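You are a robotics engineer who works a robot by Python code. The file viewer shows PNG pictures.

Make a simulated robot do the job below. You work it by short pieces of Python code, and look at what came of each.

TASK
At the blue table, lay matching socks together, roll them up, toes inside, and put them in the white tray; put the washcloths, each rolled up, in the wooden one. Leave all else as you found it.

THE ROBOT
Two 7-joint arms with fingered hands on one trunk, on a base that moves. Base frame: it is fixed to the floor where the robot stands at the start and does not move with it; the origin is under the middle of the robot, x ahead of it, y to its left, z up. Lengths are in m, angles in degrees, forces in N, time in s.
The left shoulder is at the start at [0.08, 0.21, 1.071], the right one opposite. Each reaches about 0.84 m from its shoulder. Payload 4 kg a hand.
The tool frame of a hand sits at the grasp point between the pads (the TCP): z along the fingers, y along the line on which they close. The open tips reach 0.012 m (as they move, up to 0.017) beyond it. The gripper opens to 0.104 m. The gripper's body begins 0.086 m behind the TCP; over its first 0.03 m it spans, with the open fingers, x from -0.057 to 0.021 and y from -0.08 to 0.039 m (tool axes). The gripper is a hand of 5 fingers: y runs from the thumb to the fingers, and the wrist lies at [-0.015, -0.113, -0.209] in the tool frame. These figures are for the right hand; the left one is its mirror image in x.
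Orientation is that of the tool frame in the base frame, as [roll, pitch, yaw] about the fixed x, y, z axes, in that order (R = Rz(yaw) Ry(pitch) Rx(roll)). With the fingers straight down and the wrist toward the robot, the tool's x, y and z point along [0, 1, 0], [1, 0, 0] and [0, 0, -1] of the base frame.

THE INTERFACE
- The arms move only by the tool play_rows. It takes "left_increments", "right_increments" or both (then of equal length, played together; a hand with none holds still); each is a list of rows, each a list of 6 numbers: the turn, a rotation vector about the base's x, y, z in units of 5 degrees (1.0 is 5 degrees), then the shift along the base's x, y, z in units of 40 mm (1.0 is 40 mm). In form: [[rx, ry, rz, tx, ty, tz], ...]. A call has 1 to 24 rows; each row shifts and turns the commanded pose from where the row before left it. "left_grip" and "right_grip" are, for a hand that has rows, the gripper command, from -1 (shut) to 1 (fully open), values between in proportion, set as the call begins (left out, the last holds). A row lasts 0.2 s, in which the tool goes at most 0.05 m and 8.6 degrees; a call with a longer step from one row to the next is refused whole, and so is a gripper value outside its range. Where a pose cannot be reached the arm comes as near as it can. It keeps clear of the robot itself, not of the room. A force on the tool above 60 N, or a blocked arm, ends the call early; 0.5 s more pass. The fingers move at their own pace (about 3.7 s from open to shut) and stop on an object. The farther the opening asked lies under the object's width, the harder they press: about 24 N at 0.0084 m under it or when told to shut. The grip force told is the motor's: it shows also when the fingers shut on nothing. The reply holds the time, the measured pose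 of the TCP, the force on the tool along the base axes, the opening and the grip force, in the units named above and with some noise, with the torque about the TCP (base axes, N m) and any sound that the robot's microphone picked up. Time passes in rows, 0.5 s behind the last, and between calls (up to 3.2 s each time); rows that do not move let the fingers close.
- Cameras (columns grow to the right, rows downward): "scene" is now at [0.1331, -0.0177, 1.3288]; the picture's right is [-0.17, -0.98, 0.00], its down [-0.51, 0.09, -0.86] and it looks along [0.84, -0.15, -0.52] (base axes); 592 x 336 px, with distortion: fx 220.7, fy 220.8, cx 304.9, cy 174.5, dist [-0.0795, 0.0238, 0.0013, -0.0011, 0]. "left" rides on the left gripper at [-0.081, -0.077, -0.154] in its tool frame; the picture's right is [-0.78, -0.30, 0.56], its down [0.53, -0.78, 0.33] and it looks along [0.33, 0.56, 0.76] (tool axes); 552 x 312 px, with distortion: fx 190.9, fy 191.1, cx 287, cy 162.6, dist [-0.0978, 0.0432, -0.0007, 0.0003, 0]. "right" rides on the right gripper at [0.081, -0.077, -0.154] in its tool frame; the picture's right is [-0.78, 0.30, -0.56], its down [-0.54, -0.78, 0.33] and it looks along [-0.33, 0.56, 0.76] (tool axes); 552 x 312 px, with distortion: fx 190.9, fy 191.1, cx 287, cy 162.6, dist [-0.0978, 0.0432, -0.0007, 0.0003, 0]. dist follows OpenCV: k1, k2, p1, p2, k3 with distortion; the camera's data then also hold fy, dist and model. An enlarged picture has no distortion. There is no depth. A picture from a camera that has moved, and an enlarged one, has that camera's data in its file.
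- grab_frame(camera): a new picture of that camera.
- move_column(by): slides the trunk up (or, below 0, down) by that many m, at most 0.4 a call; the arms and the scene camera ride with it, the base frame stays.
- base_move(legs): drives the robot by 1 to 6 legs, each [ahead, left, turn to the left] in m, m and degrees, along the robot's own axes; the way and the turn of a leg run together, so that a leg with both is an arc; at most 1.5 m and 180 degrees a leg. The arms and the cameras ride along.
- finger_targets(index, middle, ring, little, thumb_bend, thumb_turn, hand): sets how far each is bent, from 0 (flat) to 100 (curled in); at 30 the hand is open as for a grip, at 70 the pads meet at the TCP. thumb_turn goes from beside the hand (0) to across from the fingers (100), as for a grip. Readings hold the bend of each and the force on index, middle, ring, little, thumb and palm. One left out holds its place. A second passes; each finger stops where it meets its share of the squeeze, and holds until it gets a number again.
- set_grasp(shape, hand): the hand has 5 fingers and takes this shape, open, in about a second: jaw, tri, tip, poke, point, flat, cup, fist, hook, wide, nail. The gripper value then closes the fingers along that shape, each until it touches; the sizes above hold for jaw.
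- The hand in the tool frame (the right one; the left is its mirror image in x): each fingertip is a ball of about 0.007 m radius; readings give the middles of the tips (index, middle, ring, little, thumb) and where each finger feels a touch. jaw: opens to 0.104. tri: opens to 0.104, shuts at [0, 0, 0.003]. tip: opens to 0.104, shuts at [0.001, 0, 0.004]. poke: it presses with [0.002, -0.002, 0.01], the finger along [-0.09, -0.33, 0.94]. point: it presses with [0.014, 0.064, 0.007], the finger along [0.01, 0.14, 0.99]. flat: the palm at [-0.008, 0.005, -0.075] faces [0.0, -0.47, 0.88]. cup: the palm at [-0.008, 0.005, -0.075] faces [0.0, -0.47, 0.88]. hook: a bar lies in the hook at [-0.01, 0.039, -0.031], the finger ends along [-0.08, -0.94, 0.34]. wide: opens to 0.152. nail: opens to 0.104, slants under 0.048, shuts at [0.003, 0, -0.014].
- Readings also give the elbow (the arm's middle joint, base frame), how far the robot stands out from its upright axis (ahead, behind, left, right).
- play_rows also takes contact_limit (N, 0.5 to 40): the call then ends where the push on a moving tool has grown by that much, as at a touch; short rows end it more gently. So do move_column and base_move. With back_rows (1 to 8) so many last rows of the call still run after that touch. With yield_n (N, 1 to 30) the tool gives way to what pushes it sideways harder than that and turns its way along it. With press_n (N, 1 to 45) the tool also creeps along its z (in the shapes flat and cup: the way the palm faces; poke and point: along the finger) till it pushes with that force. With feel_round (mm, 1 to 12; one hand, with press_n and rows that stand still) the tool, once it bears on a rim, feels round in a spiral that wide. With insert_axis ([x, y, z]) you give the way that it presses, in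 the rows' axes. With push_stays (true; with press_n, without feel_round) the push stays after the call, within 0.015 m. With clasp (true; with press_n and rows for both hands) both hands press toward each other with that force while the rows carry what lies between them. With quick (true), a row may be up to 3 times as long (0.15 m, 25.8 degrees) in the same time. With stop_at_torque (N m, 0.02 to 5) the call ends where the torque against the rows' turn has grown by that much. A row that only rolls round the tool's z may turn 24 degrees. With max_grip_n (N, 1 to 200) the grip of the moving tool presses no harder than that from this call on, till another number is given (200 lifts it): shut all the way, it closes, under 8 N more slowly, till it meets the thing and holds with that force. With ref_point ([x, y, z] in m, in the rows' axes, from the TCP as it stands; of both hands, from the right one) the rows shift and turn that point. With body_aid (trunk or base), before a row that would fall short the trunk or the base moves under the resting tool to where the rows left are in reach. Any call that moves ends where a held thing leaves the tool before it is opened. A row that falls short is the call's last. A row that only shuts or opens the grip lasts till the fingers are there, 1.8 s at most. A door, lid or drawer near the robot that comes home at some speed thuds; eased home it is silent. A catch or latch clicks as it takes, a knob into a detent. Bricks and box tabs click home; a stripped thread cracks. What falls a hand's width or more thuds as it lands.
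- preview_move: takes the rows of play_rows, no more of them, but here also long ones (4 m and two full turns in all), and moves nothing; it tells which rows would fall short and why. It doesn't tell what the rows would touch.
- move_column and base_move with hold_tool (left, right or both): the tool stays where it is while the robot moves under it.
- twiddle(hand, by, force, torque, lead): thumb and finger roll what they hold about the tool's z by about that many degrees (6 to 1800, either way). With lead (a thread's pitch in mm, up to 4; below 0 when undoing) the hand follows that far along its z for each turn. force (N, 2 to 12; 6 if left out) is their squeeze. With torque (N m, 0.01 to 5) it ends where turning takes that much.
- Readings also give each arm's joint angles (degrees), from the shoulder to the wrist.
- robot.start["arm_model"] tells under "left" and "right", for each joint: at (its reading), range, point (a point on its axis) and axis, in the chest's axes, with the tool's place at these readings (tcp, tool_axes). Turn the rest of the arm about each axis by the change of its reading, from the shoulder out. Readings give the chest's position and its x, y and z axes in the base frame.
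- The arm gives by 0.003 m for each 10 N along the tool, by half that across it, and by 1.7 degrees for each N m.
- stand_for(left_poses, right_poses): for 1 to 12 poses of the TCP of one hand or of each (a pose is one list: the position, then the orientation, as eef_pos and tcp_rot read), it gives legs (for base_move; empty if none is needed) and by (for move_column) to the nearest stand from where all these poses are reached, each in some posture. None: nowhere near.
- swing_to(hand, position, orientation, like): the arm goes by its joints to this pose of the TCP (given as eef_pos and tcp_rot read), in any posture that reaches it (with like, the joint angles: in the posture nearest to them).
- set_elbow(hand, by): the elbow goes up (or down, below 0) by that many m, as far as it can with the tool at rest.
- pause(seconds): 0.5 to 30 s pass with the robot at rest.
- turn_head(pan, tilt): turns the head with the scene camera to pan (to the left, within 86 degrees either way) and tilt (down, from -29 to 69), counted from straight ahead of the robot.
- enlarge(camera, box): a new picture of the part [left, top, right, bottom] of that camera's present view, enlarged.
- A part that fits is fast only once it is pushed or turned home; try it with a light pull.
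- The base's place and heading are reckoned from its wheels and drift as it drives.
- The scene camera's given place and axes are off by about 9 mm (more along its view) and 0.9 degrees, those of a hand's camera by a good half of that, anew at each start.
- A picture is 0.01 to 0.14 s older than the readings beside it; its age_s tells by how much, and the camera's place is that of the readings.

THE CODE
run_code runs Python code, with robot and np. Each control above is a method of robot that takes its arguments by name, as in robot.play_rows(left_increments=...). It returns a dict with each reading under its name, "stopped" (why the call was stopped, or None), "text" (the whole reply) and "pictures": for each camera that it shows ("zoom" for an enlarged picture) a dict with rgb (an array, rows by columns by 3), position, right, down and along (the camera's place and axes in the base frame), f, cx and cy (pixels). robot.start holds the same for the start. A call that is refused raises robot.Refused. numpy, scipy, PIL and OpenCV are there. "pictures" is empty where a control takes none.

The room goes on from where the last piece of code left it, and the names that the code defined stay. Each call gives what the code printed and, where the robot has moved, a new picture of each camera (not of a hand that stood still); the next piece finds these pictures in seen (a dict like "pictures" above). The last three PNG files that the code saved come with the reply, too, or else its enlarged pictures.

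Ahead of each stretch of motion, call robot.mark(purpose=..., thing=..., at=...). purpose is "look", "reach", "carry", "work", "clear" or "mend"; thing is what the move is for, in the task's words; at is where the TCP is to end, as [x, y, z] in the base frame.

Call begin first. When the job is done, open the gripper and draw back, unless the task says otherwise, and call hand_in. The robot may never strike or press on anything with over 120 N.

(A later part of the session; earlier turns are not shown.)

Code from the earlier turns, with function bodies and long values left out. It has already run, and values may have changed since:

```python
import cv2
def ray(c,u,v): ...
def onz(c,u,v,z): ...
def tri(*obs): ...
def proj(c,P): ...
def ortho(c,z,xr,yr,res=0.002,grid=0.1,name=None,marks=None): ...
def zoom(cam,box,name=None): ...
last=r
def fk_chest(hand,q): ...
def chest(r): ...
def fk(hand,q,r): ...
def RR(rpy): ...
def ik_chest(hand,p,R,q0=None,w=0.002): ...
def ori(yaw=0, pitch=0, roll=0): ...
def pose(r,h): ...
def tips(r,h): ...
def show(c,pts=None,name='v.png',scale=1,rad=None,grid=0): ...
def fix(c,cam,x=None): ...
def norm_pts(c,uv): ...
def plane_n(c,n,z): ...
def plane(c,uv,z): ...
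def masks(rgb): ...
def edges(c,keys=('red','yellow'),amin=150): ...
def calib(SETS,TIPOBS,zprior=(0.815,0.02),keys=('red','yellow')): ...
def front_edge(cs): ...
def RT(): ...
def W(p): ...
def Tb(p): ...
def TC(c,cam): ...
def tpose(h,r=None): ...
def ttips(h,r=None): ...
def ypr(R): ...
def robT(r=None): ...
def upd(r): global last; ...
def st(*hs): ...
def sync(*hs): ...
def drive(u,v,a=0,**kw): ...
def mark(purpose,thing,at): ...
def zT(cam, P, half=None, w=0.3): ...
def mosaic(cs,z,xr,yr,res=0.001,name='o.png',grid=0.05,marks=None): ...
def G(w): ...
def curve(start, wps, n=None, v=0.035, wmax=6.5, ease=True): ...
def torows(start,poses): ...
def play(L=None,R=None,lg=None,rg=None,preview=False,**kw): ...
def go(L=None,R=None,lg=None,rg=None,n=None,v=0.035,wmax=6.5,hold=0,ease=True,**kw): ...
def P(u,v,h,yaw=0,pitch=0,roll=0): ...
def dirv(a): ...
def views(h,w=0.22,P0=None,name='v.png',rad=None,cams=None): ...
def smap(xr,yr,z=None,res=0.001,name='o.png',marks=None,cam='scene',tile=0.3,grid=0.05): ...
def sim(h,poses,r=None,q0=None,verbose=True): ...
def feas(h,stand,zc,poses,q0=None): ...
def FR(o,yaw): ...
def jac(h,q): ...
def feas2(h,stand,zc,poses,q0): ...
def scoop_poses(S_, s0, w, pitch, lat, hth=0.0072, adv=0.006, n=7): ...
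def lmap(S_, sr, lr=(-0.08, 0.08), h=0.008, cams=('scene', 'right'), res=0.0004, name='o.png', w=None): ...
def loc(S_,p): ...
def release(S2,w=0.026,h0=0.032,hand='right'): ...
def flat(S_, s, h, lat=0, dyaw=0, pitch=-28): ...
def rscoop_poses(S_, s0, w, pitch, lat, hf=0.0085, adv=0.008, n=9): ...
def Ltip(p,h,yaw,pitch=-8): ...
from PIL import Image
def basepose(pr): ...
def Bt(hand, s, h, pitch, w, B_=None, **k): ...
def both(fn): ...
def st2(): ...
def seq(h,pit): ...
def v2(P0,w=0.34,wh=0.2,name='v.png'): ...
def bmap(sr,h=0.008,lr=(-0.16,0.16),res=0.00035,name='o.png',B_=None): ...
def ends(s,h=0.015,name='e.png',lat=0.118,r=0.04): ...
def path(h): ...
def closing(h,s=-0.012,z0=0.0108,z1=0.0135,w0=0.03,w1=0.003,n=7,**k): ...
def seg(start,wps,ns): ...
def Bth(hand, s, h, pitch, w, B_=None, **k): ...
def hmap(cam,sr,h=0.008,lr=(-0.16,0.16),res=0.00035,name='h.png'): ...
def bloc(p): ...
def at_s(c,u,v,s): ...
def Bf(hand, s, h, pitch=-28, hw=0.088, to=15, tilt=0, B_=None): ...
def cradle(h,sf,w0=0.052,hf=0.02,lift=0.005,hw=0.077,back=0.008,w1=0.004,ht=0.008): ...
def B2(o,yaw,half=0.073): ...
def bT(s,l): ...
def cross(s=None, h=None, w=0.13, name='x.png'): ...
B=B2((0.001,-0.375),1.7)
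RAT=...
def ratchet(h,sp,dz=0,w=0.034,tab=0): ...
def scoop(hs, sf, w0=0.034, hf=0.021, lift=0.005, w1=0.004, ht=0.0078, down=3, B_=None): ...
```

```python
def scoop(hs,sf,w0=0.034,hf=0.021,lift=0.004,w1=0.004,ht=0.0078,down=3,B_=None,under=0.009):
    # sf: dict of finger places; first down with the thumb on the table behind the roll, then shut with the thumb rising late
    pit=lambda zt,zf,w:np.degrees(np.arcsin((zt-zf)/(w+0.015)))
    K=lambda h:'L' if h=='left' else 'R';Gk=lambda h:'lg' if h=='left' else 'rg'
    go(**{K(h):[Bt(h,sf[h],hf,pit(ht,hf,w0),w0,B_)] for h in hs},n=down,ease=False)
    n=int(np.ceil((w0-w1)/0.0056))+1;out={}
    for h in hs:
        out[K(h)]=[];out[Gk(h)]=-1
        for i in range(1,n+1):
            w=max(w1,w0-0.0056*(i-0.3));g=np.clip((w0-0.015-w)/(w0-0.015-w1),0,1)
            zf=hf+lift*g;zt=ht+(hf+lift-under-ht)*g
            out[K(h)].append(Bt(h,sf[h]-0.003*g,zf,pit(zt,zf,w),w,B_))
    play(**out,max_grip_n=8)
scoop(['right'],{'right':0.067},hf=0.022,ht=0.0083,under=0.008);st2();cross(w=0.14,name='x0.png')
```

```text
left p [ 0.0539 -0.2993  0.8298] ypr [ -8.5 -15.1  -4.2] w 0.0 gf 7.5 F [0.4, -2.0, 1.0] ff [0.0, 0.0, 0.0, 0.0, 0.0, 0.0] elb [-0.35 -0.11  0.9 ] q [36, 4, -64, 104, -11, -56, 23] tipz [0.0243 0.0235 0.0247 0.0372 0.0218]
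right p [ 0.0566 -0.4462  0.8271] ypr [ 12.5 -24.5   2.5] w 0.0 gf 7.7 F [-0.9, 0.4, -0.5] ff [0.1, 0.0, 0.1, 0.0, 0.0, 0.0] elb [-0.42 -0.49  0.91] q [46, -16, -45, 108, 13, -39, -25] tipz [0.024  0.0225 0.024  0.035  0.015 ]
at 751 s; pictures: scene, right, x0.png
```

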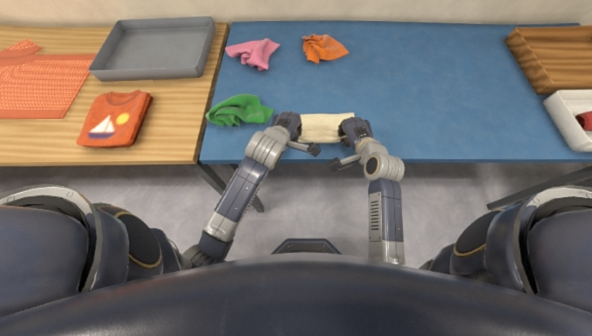

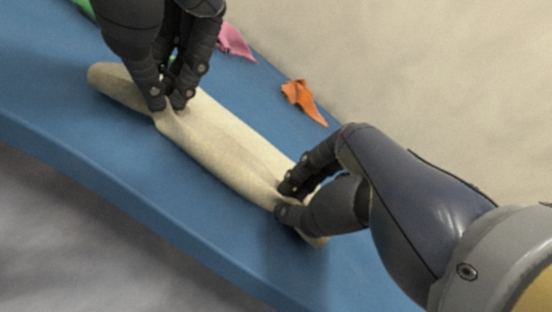

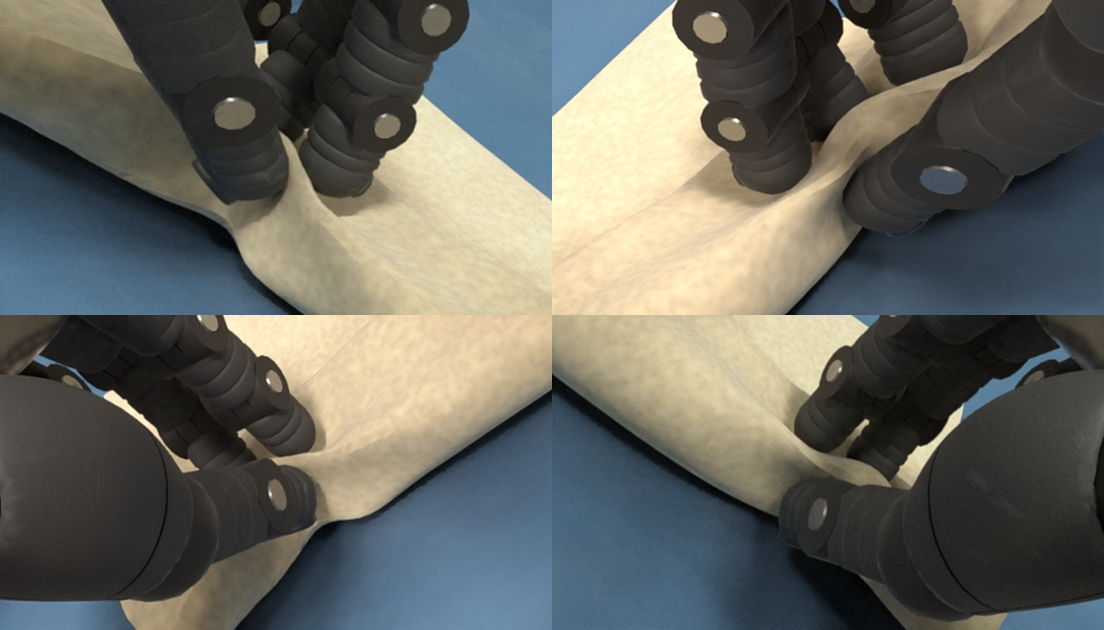

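```python
o={'left':-0.004,'right':0.006}
go(**both(lambda h:[B(h,0.05+o[h]*0.3,0.04,-3,hw=0.074),B(h,0.06+o[h]*0.5,0.049,18,hw=0.074),B(h,0.079+o[h],0.047,37,hw=0.074),B(h,0.094+o[h],0.037,47,hw=0.074),B(h,0.1+o[h],0.031,50,hw=0.074)]),v=0.011,wmax=7);st2()
bmap((0.0,0.2),h=0.012,res=0.0004);cross(w=0.18);ends(0.08,0.018,lat=0.125)
```

```text
left p [ 0.0942 -0.2977  0.8324] ypr [  1.8  50.  -12.2] w 0.0 gf 7.3 F [0.0, 0.1, 1.0] ff [0.1, 0.0, 0.0, 0.0, 0.0, 0.0] elb [-0.1  -0.11  1.03] q [0, 59, -39, 38, 47, -98, 33] tipz [0.025  0.0239 0.0258 0.0318 0.0356]
right p [ 0.1089 -0.4455  0.8333] ypr [ 2.  49.8 12.8] w 0.0 gf 7.8 F [-0.8, 0.8, 1.1] ff [0.0, 0.0, 0.0, 0.1, 0.0, 0.1] elb [-0.1  -0.6   1.03] q [9, 59, -41, 39, 47, -99, 24] tipz [0.0248 0.0203 0.0275 0.0308 0.037 ]
at 754 s; pictures: scene, right, left, o.png, x.png, e.png
```

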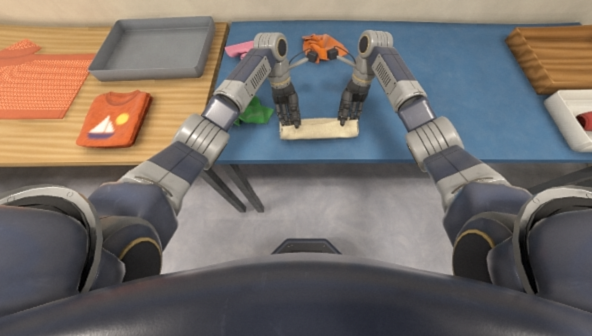

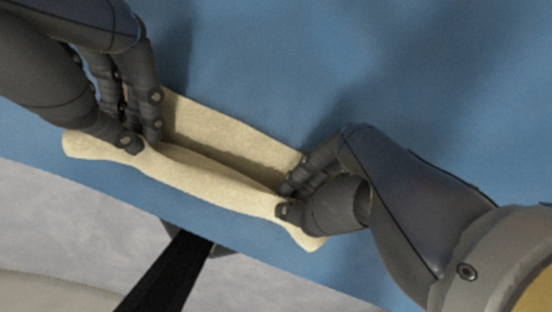

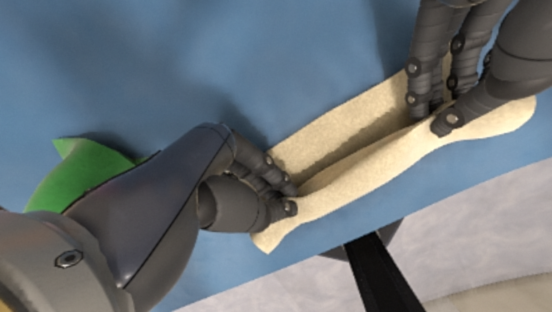

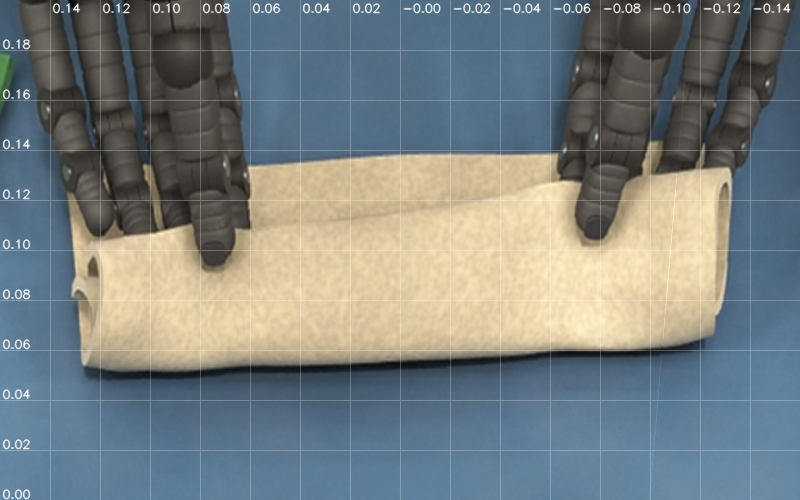

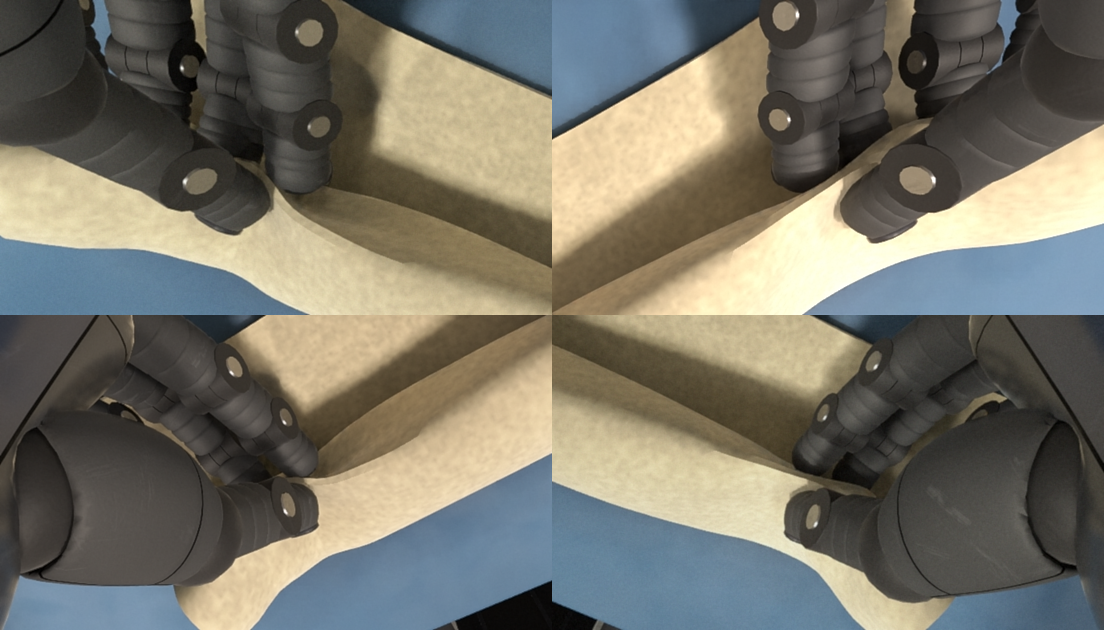

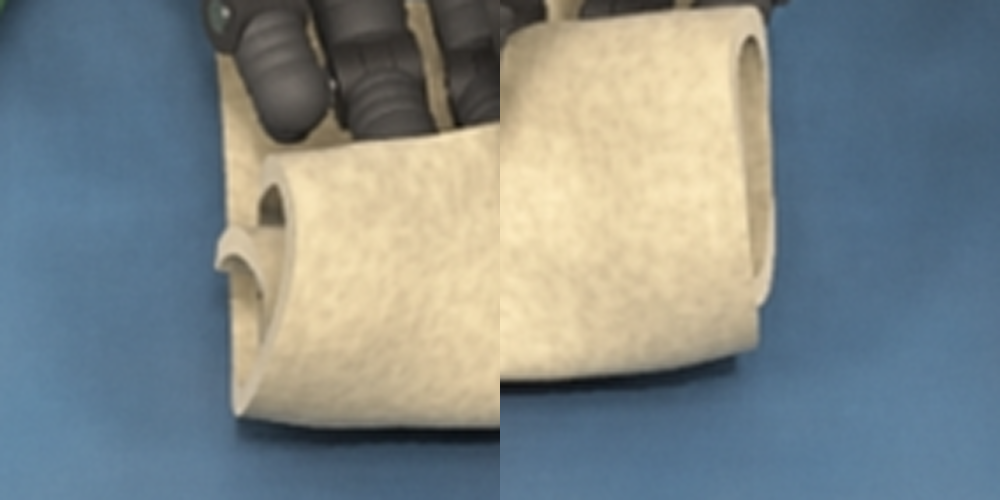

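```python
ratchet('left',0.096,tab=0.006,dz=0.003);st('left')
hmap('right',(0.02,0.15),h=0.014);bmap((0.02,0.15),h=0.012)
```

```text
left p [ 0.056  -0.2991  0.8442] ypr [-8.4 -8.9 -5.3] w 0.0332 gf 0.1 F [0.0, -1.2, 0.6] ff [0.1, 0.0, 0.1, 0.0, 0.1, 0.0] elb [-0.3  -0.08  0.91] q [32, 16, -66, 104, -2, -68, 30] tipz [0.0426 0.0411 0.0434 0.0551 0.0358]
at 756 s; pictures: scene, left, h.png, o.png
```

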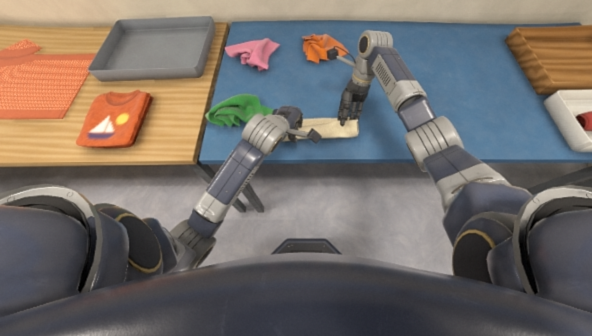

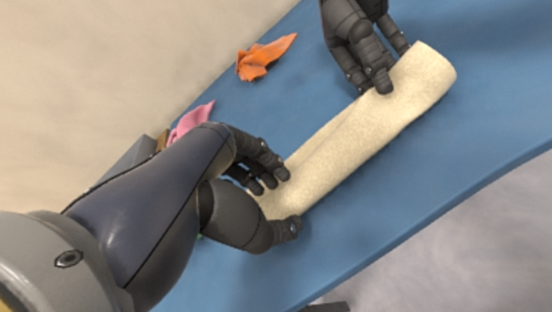

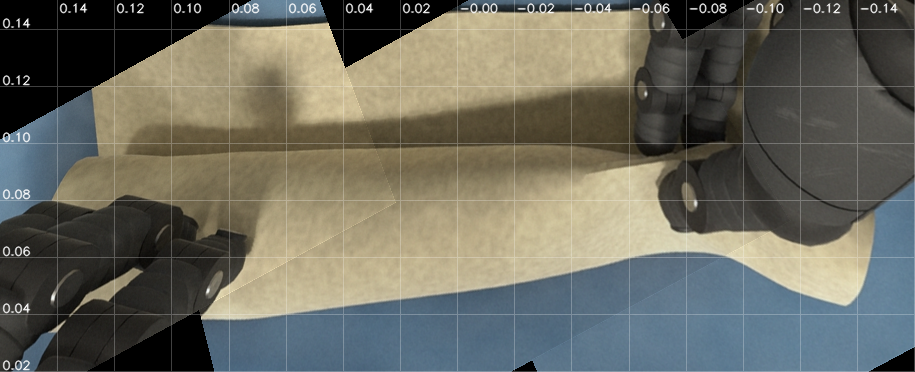

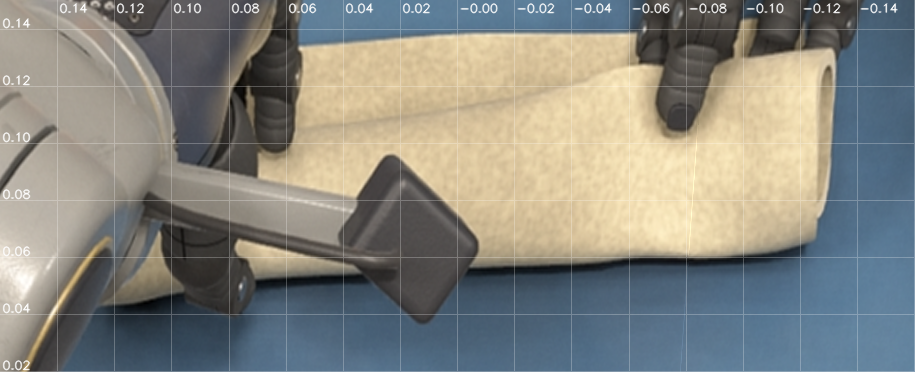

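```python
scoop(['left'],{'left':0.078},hf=0.022,under=0.008);st('left')
ratchet('right',0.106,tab=0.018,dz=0.003);st('right')
hmap('left',(0.02,0.15),h=0.012);cross(0.08,0.018,w=0.16)
```

```text
left p [ 0.0632 -0.2998  0.8269] ypr [ -8.7 -24.6  -2.5] w 0.0 gf 7.9 F [-0.2, -1.8, -0.9] ff [0.0, 0.0, 0.0, 0.1, 0.1, 0.1] elb [-0.4  -0.15  0.9 ] q [42, -7, -64, 102, -18, -38, 16] tipz [0.0235 0.0227 0.0237 0.0347 0.0157]
right p [ 0.07   -0.4456  0.8451] ypr [11.7 -9.2  5.2] w 0.0343 gf 0.0 F [-1.4, 1.4, 0.8] ff [0.1, 0.0, 0.0, 0.0, 0.0, 0.0] elb [-0.32 -0.6   0.9 ] q [46, 10, -59, 107, 9, -65, 8] tipz [0.0435 0.0417 0.0435 0.0559 0.0362]
at 762 s; pictures: scene, right, left, h.png, x.png
```

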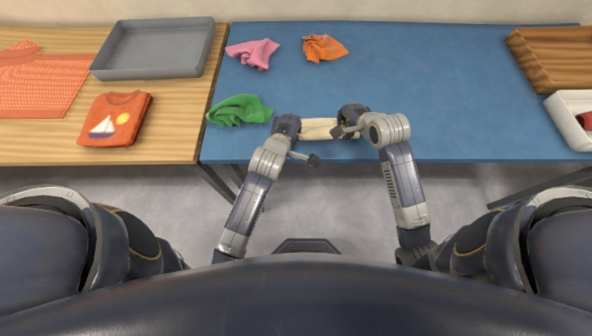

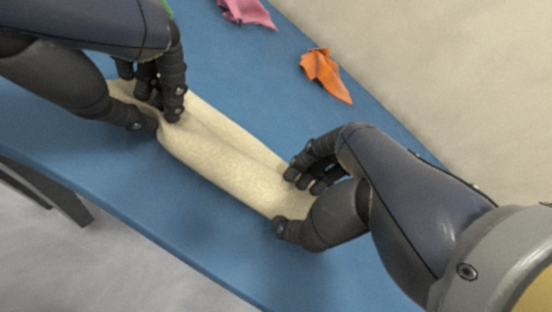

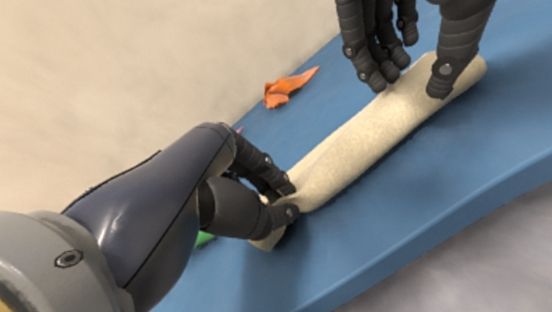

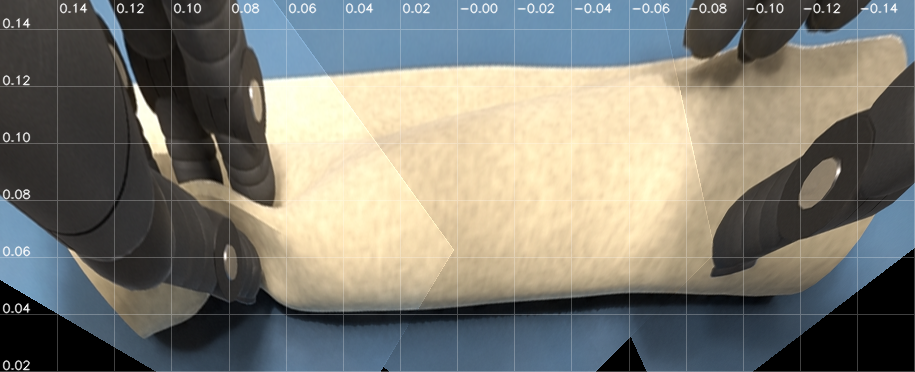

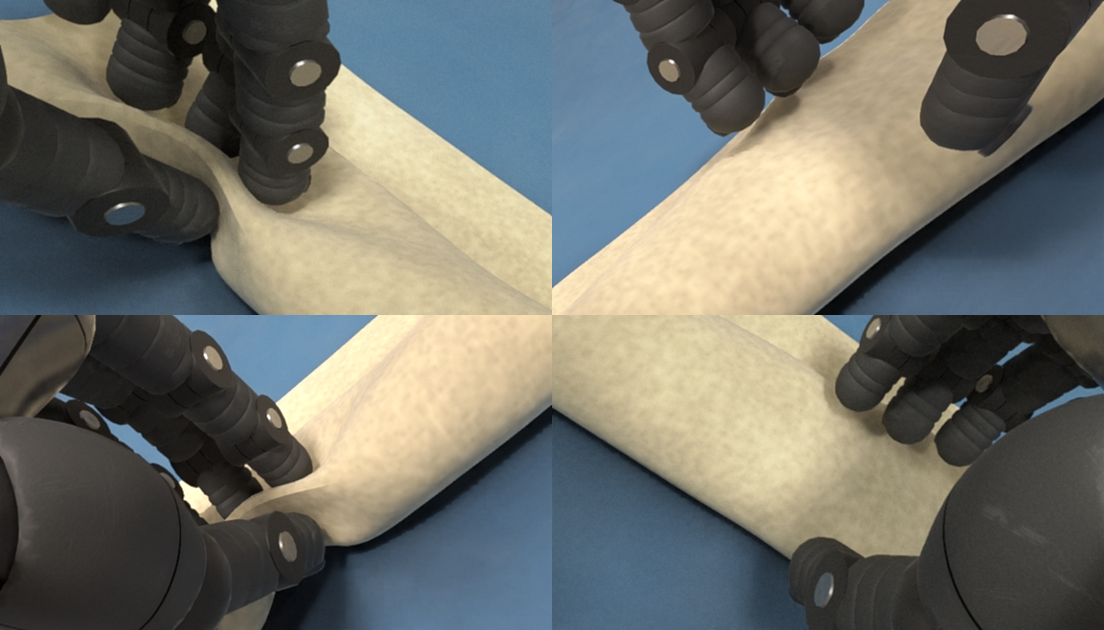

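```python
go(R=[Bt('right',0.081,0.04,-14,0.034)],n=2,ease=False)
scoop(['right'],{'right':0.08},hf=0.022,ht=0.0083,under=0.008);st('right');cross(w=0.14,name='x0.png')
go(**both(lambda h:[B(h,0.06,0.04,-5,hw=0.074),B(h,0.068,0.05,16,hw=0.074),B(h,0.086,0.048,35,hw=0.074),B(h,0.1,0.038,46,hw=0.074),B(h,0.106,0.032,49,hw=0.074)]),v=0.011,wmax=7);st2()
bmap((0.02,0.18),h=0.012,res=0.0004);ends(0.09,0.018,lat=0.125)
```

```text
right p [ 0.0692 -0.4459  0.8276] ypr [ 12.5 -24.4   2.3] w 0.0 gf 8.1 F [0.3, 0.2, -0.2] ff [0.0, 0.0, 0.0, 0.1, 0.0, 0.0] elb [-0.41 -0.5   0.91] q [53, -14, -52, 106, 12, -40, -23] tipz [0.0238 0.0241 0.0235 0.0359 0.0186]
left p [ 0.1041 -0.2971  0.833 ] ypr [  1.6  49.2 -12.5] w 0.0 gf 7.8 F [-0.8, -0.6, -0.4] ff [0.0, 0.0, 0.1, 0.0, 0.0, 0.0] elb [-0.1  -0.11  1.04] q [-1, 61, -41, 35, 49, -95, 32] tipz [0.0257 0.0225 0.0272 0.0321 0.0393]
right p [ 0.1092 -0.4454  0.8342] ypr [ 1.8 49.  12.7] w 0.0 gf 8.5 F [-1.2, 0.5, 1.3] ff [0.1, 0.1, 0.0, 0.0, 0.1, 0.0] elb [-0.1  -0.61  1.03] q [11, 59, -44, 41, 50, -98, 26] tipz [0.0274 0.026  0.0282 0.0331 0.0375]
at 769 s; pictures: scene, right, left, x0.png, o.png, e.png
```

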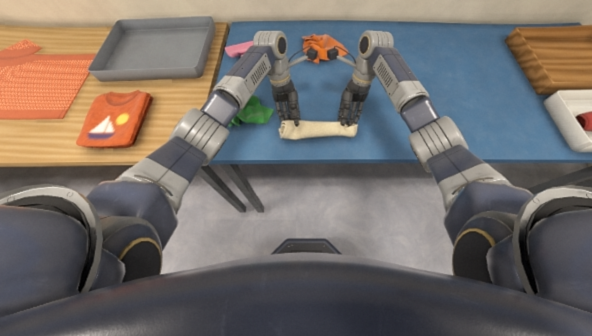

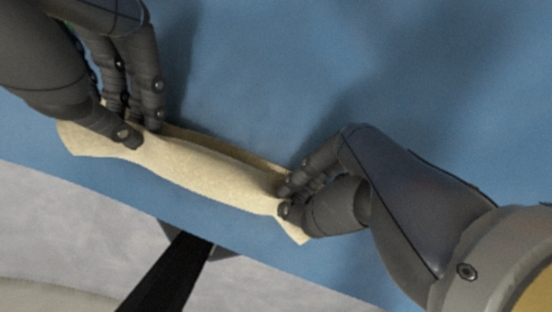

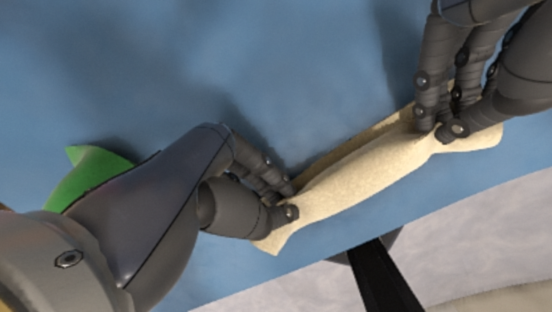

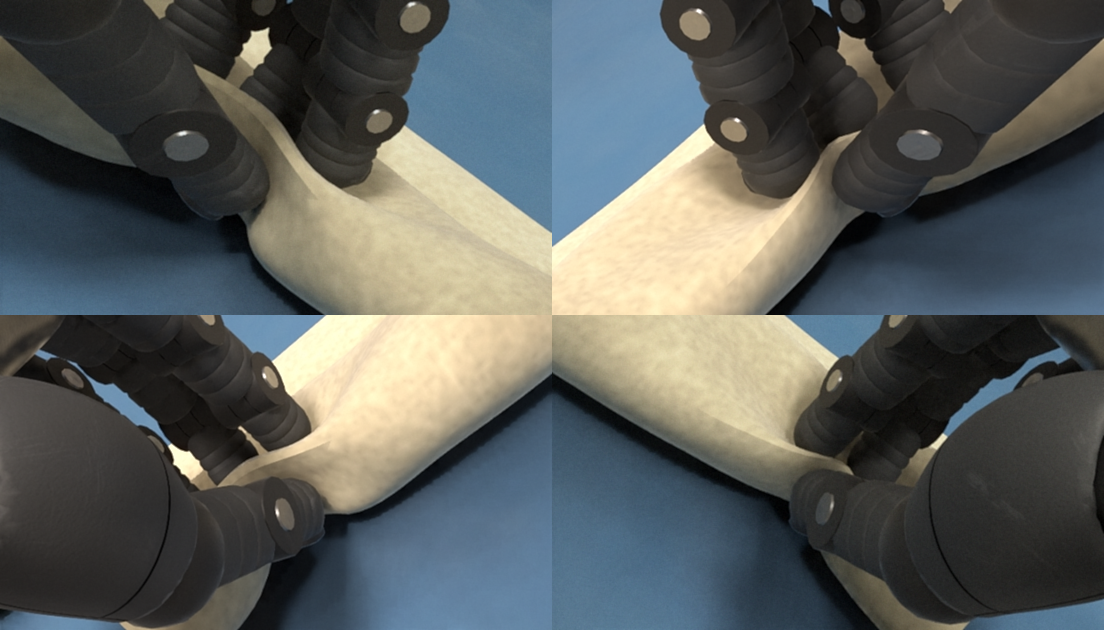

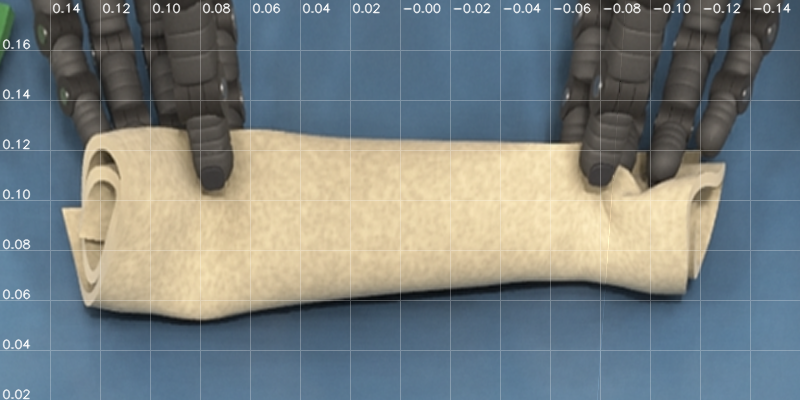

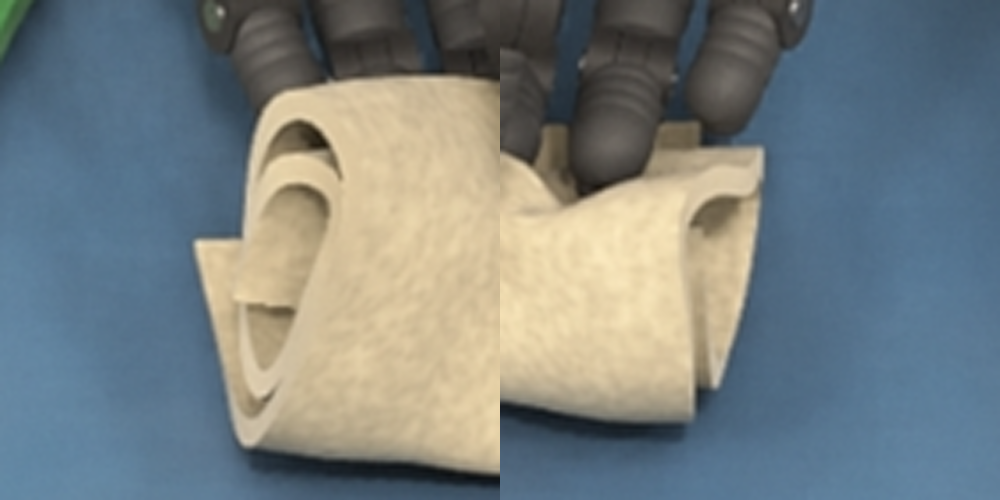

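```python
def relwide(h,sp,tab,sc,w=0.072):
    rows=[(0.003+0.15*tab,0.025,49,0.005),(0.008+0.5*tab,0.026,45,0.011),(0.013+0.85*tab,0.028,39,0.016),(0.016+tab,0.033,32,0.022),(0.018+tab,0.04,25,0.028),(0.019+tab,0.046,18,0.033)]
    out=[Bt(h,sp+s,z,p,ww) for s,z,p,ww in rows]
    return out+curve(out[-1],[B(h,sc+0.006,0.055,4),B(h,sc,0.047,-4)],7,ease=False)
mark('reach','cream washcloth roll',B('right',0.088,0.015,-4)[0])
play(L=relwide('left',0.106,0.018,0.086),R=relwide('right',0.108,0.004,0.09),lg=G(0.072),rg=G(0.072));st2()
bmap((0.02,0.16),h=0.012,res=0.0004);cross(0.088,0.015,w=0.18)
```

```text
left p [ 0.084  -0.2986  0.8479] ypr [-8.3 -3.9 -6.1] w 0.0715 gf 0.0 F [0.0, -0.2, 1.5] ff [0.1, 0.1, 0.1, 0.0, 0.0, 0.0] elb [-0.24 -0.05  0.93] q [27, 30, -64, 97, 10, -71, 36] tipz [0.0446 0.0441 0.0454 0.0572 0.0403]
right p [ 0.0927 -0.4447  0.8482] ypr [11.5 -4.   6.5] w 0.0725 gf 0.1 F [-0.5, -1.3, 0.0] ff [0.1, 0.1, 0.0, 0.1, 0.0, 0.0] elb [-0.27 -0.64  0.92] q [42, 25, -62, 100, 17, -70, 18] tipz [0.0455 0.0433 0.0463 0.0567 0.0392]
at 772 s; pictures: scene, right, left, o.png, x.png
```

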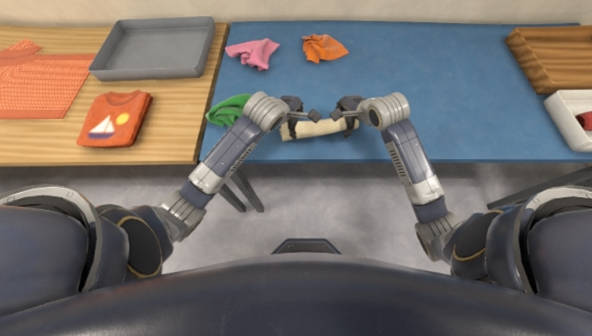

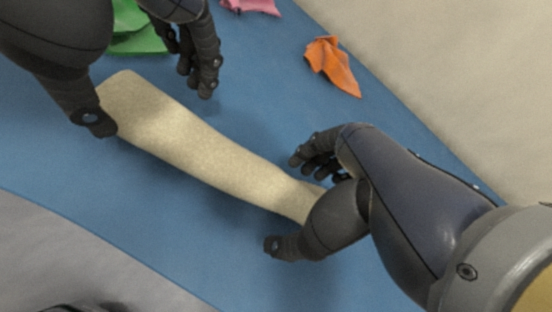

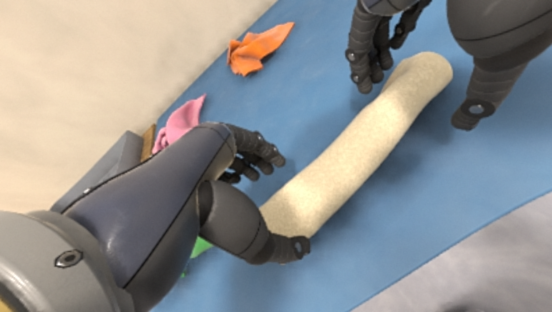

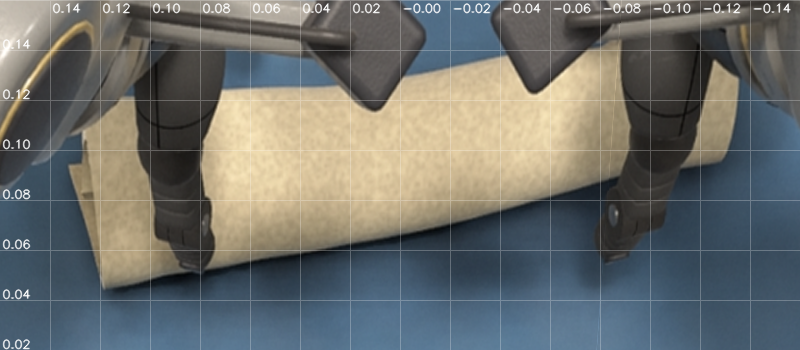

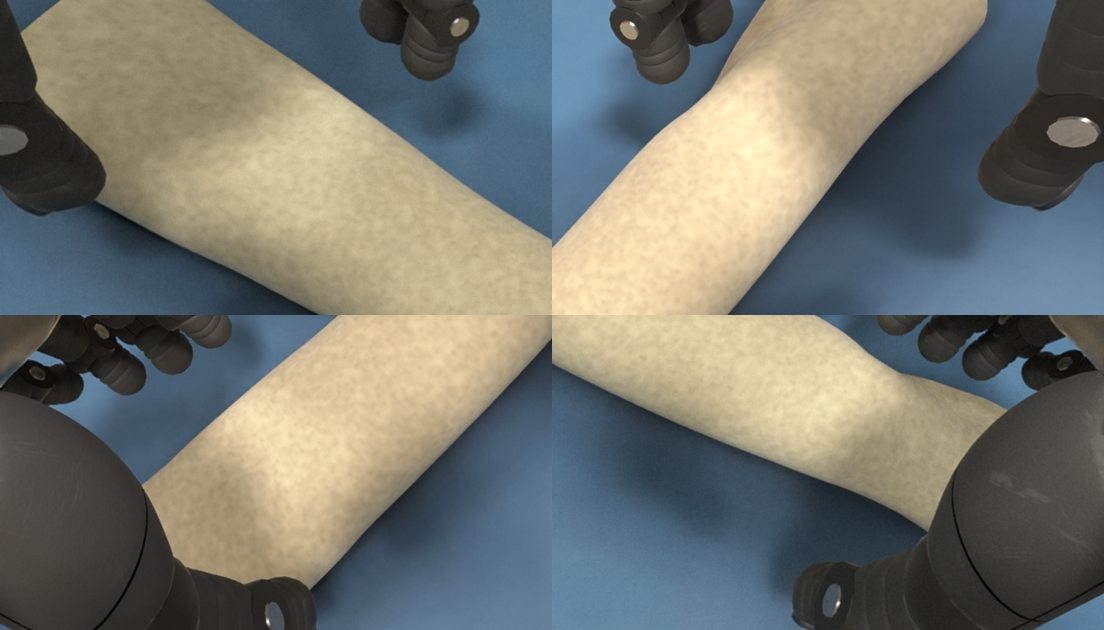

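```python
c=TC(robot.grab_frame(camera='scene')['pictures']['scene'],'scene')
a=zT('scene',[0.0,-0.1,0.3],w=0.9)
im=show(a,None,None);Image.fromarray(cv2.resize(im,None,fx=2,fy=2)).save('v.png')
for u,v in ((243,210),(262,210)): print(onz(c,u,v,0).round(3))
print(robT(),last['stands out'])
globals()['legcam']=a
```

```text
[0.02  0.085 0.   ]
[ 0.025 -0.041  0.   ]
[-0.429  -0.3484  1.7   ] [0.59, 0.27, 0.36, 0.37]
at 772 s; pictures: v.png
```

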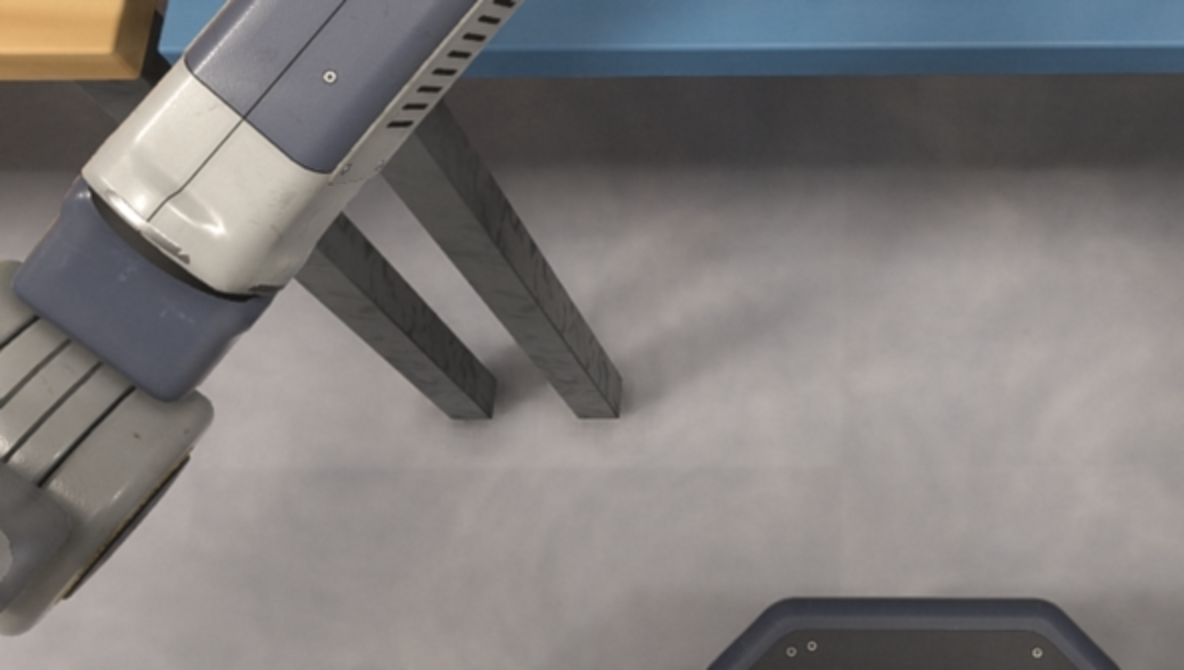

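```python
K=B2(bT(0.099,0.0),11.0)
mark('reach','cream washcloth roll',K('right',0,0.014,-3)[0])
go(**both(lambda h:[K(h,0,0.035,-3,hw=0.075),K(h,0,0.0155,-2,hw=0.075)]),v=0.01);st2()
def squeeze(h,K,w0=0.072,w1=0.012,h0=0.0155,h1=0.036,p0=-2,p1=-8,hw=0.075):
    n=int(np.ceil((w0-w1)/0.0056))+1;out=[]
    for i in range(1,n+1):
        w=max(w1,w0-0.0056*(i-0.3));g=np.clip((0.048-w)/(0.048-w1),0,1)
        out.append(K(h,0,h0+(h1-h0)*g,p0+(p1-p0)*g,hw=hw))
    return out
cross(w=0.18,name='x0.png')
```

```text
left p [ 0.0852 -0.2978  0.8161] ypr [ 1.4 -2.2 -6.7] w 0.0715 gf 0.0 F [-0.7, 0.1, 0.9] ff [0.0, 0.1, 0.0, 0.0, 0.0, 0.1] elb [-0.25 -0.06  0.93] q [23, 26, -63, 93, 1, -71, 46] tipz [0.0115 0.0109 0.012  0.0236 0.0098]
right p [ 0.1135 -0.4461  0.8169] ypr [20.8 -2.1  6.8] w 0.0725 gf 0.0 F [0.2, -0.3, -0.3] ff [0.1, 0.0, 0.0, 0.1, 0.0, 0.0] elb [-0.25 -0.65  0.93] q [41, 30, -61, 90, 29, -64, 6] tipz [0.0128 0.0105 0.0134 0.0237 0.0094]
at 773 s; pictures: scene, right, left, x0.png
```

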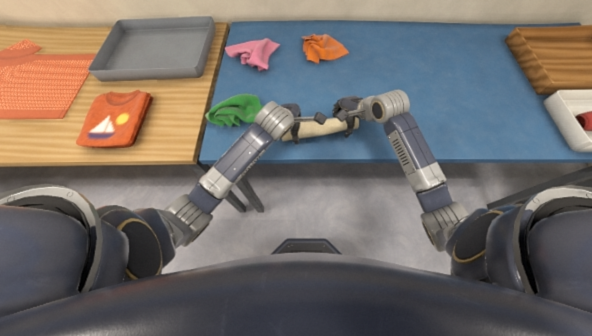

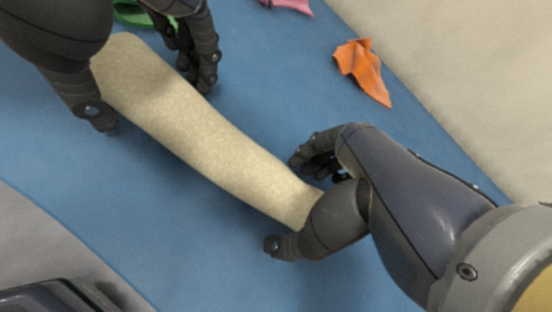

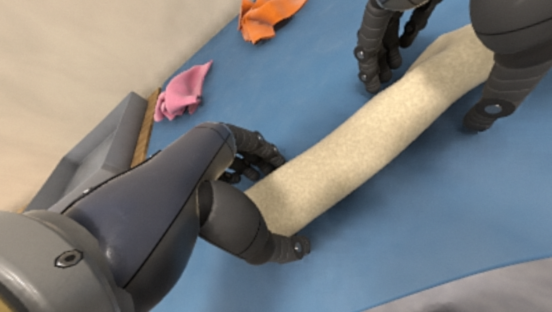

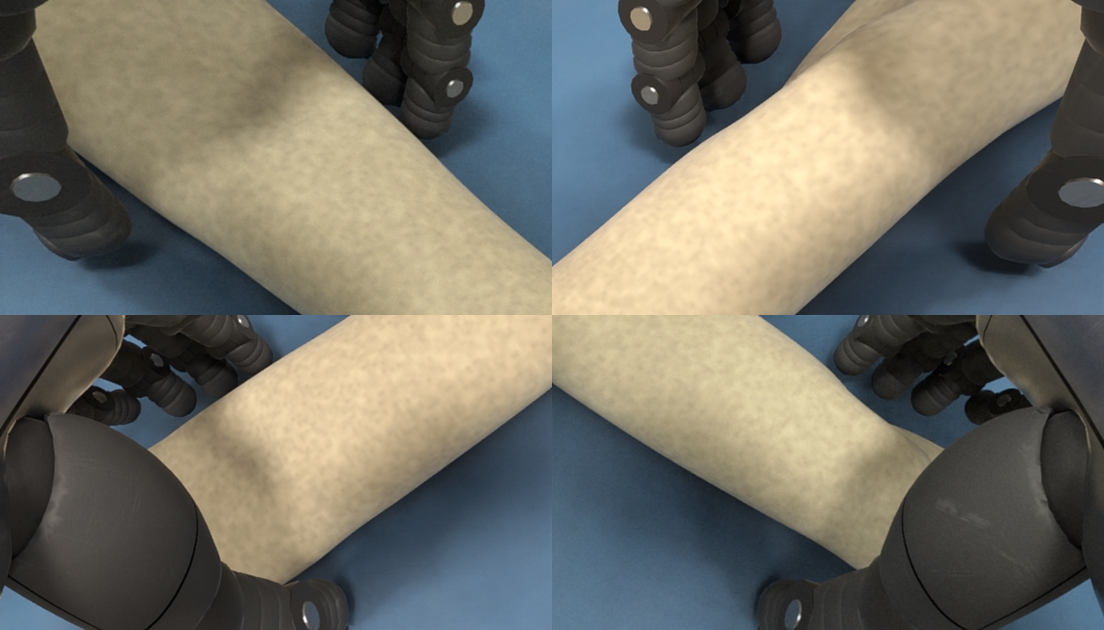

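```python
play(**both(lambda h:squeeze(h,K,w1=0.013,h1=0.033)),lg=G(0.012),rg=G(0.012),max_grip_n=8);st2()
mark('carry','cream washcloth roll',B('right',0.1,0.14,-12)[0])
go(**both(lambda h:[K(h,0,0.06,-9,hw=0.075),B(h,0.1,0.135,-12,hw=0.075)]),v=0.02);st2()
cs=v2(tpose('left')[0]/2+tpose('right')[0]/2-[0,0,0.02],0.4,0.2);cross(w=0.2)
```

```text
left p [ 0.0846 -0.2982  0.8343] ypr [ 1.3 -7.6 -5.8] w 0.0085 gf 1.0 F [1.0, -2.0, -1.2] ff [0.1, 0.0, 0.1, 0.0, 0.0, 0.0] elb [-0.26 -0.06  0.92] q [25, 25, -66, 97, -5, -71, 48] tipz [0.0289 0.0285 0.029  0.0403 0.0257]
right p [ 0.1137 -0.4459  0.8349] ypr [20.8 -7.8  5.6] w 0.0076 gf 0.4 F [-0.7, 0.6, 0.0] ff [0.1, 0.0, 0.0, 0.0, 0.1, 0.1] elb [-0.26 -0.65  0.92] q [44, 26, -62, 94, 26, -61, 4] tipz [0.0298 0.0291 0.0295 0.0416 0.0276]
left p [ 0.0977 -0.2967  0.9361] ypr [ -8.5 -11.7  -4.9] w 0.0076 gf 0.5 F [0.0, -2.1, -0.4] ff [0.0, 0.0, 0.0, 0.0, 0.0, 0.0] elb [-0.21 -0.04  0.95] q [24, 37, -61, 106, 10, -78, 38] tipz [0.1318 0.1298 0.1323 0.1436 0.1265]
right p [ 0.1032 -0.447   0.9369] ypr [ 11.9 -11.9   5. ] w 0.0076 gf 0.2 F [-1.4, 0.9, -0.2] ff [0.0, 0.0, 0.0, 0.1, 0.0, 0.1] elb [-0.23 -0.66  0.94] q [39, 32, -58, 110, 19, -76, 22] tipz [0.1326 0.1325 0.132  0.1443 0.1274]
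at 787 s; pictures: scene, right, left, v.png, x.png
```

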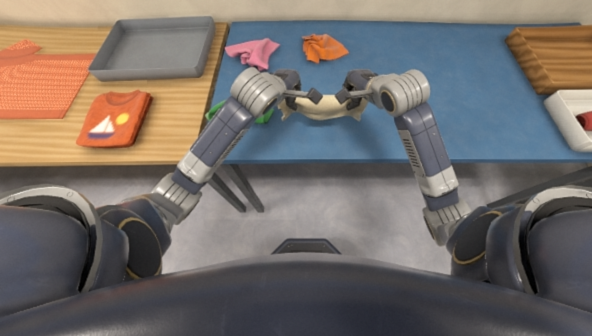

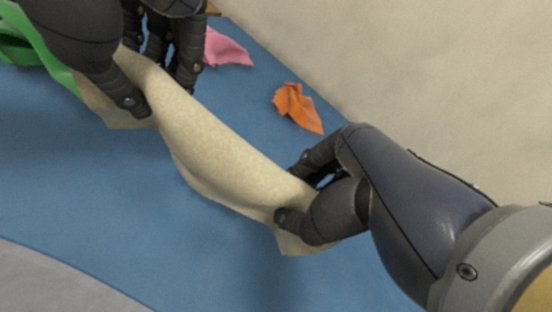

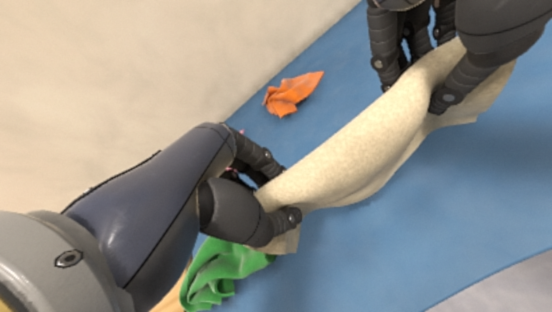

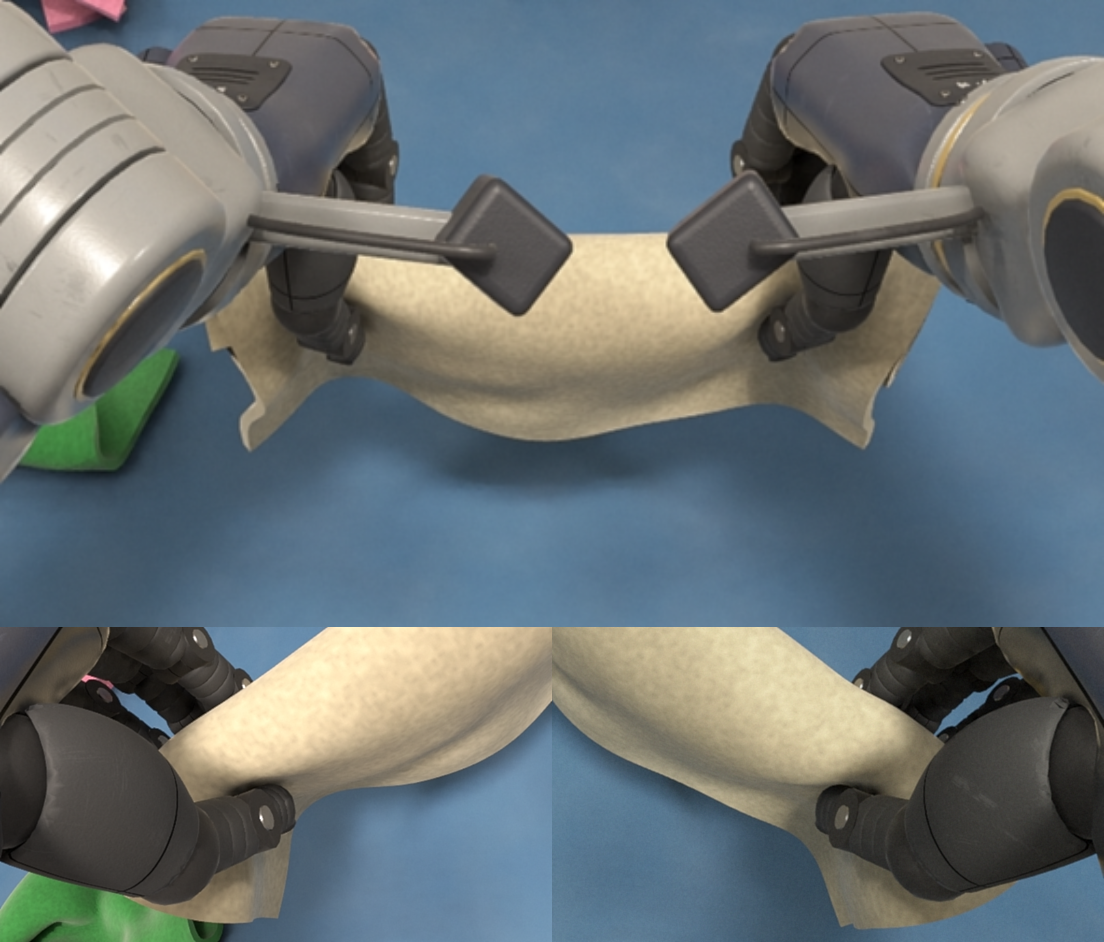

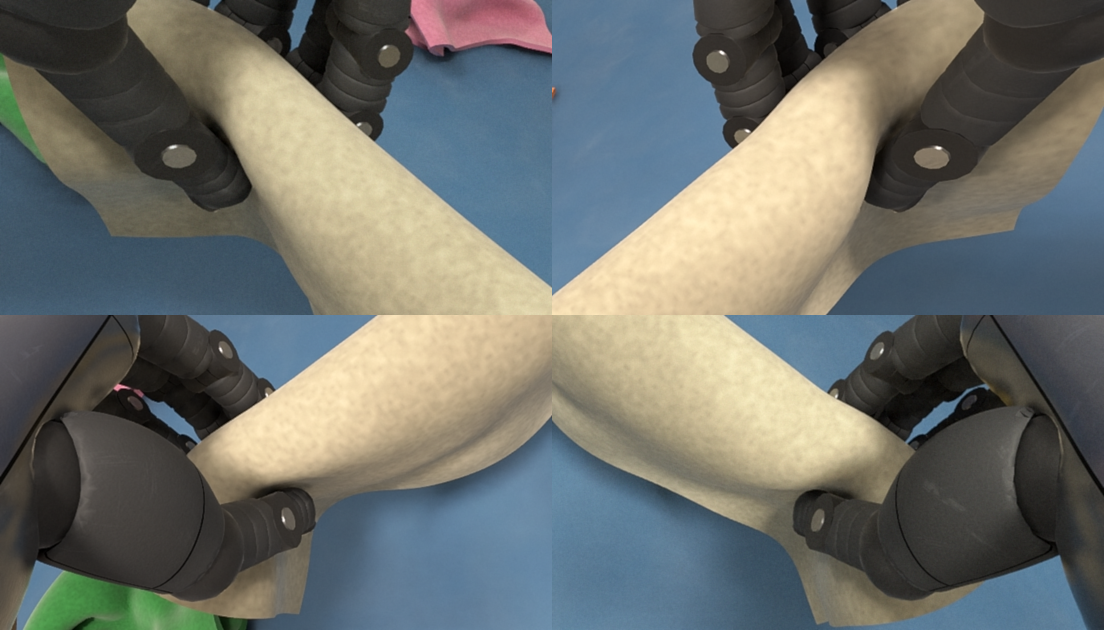

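```python
Wt=B2((0.0,-1.43),1.0,half=0.075)
print(chest(last)[0])
for stand in ((-0.19,-1.28,0),(-0.19,-1.28,-9)):
  for zc in (1.2,1.14):
    for h in ('left','right'):
        ps=[Wt(h,s,z,p) for s,z,p in ((0.34,0.15,-12),(0.45,0.15,-15),(0.57,0.12,-22),(0.58,0.08,-22),(0.56,0.04,-12),(0.555,0.025,-10))]
        print(stand,zc,h,feas2(h,stand,zc,ps,last[h+'_joint angles']))
```

```text
[ 0.2365 -0.4597  1.1987]
(-0.19, -1.28, 0) 1.2 left ('err 0.002 elbz 0.99', [-21, 47, -58, 3, 7, -82, 26], [3, 70, -42, 93, 27, -27, 52])
(-0.19, -1.28, 0) 1.2 right ('err 0.000 elbz 0.94', [18, 34, -51, 31, 35, -76, -17], [53, 59, -43, 107, 54, -31, 4])
(-0.19, -1.28, 0) 1.14 left ('err 0.000 elbz 0.96', [-15, 55, -53, 20, 12, -90, 30], [0, 70, -45, 95, 26, -36, 51])
(-0.19, -1.28, 0) 1.14 right ('err 0.000 elbz 0.91', [21, 44, -46, 40, 40, -84, -10], [49, 62, -41, 108, 48, -40, 10])
(-0.19, -1.28, -9) 1.2 left ('err 0.000 elbz 0.97', [-1, 42, -58, 31, 3, -86, 37], [14, 60, -49, 101, 20, -36, 51])
(-0.19, -1.28, -9) 1.2 right ('err 0.000 elbz 0.96', [-2, 40, -53, 4, 36, -72, -35], [40, 70, -35, 100, 65, -27, 8])
(-0.19, -1.28, -9) 1.14 left ('err 0.000 elbz 0.94', [2, 51, -53, 40, 10, -95, 35], [10, 64, -47, 103, 20, -44, 51])
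(-0.19, -1.28, -9) 1.14 right ('err 0.000 elbz 0.93', [4, 49, -48, 21, 40, -80, -18], [36, 69, -40, 101, 55, -35, 12])
at 787 s; pictures: none, as the robot has not moved
```

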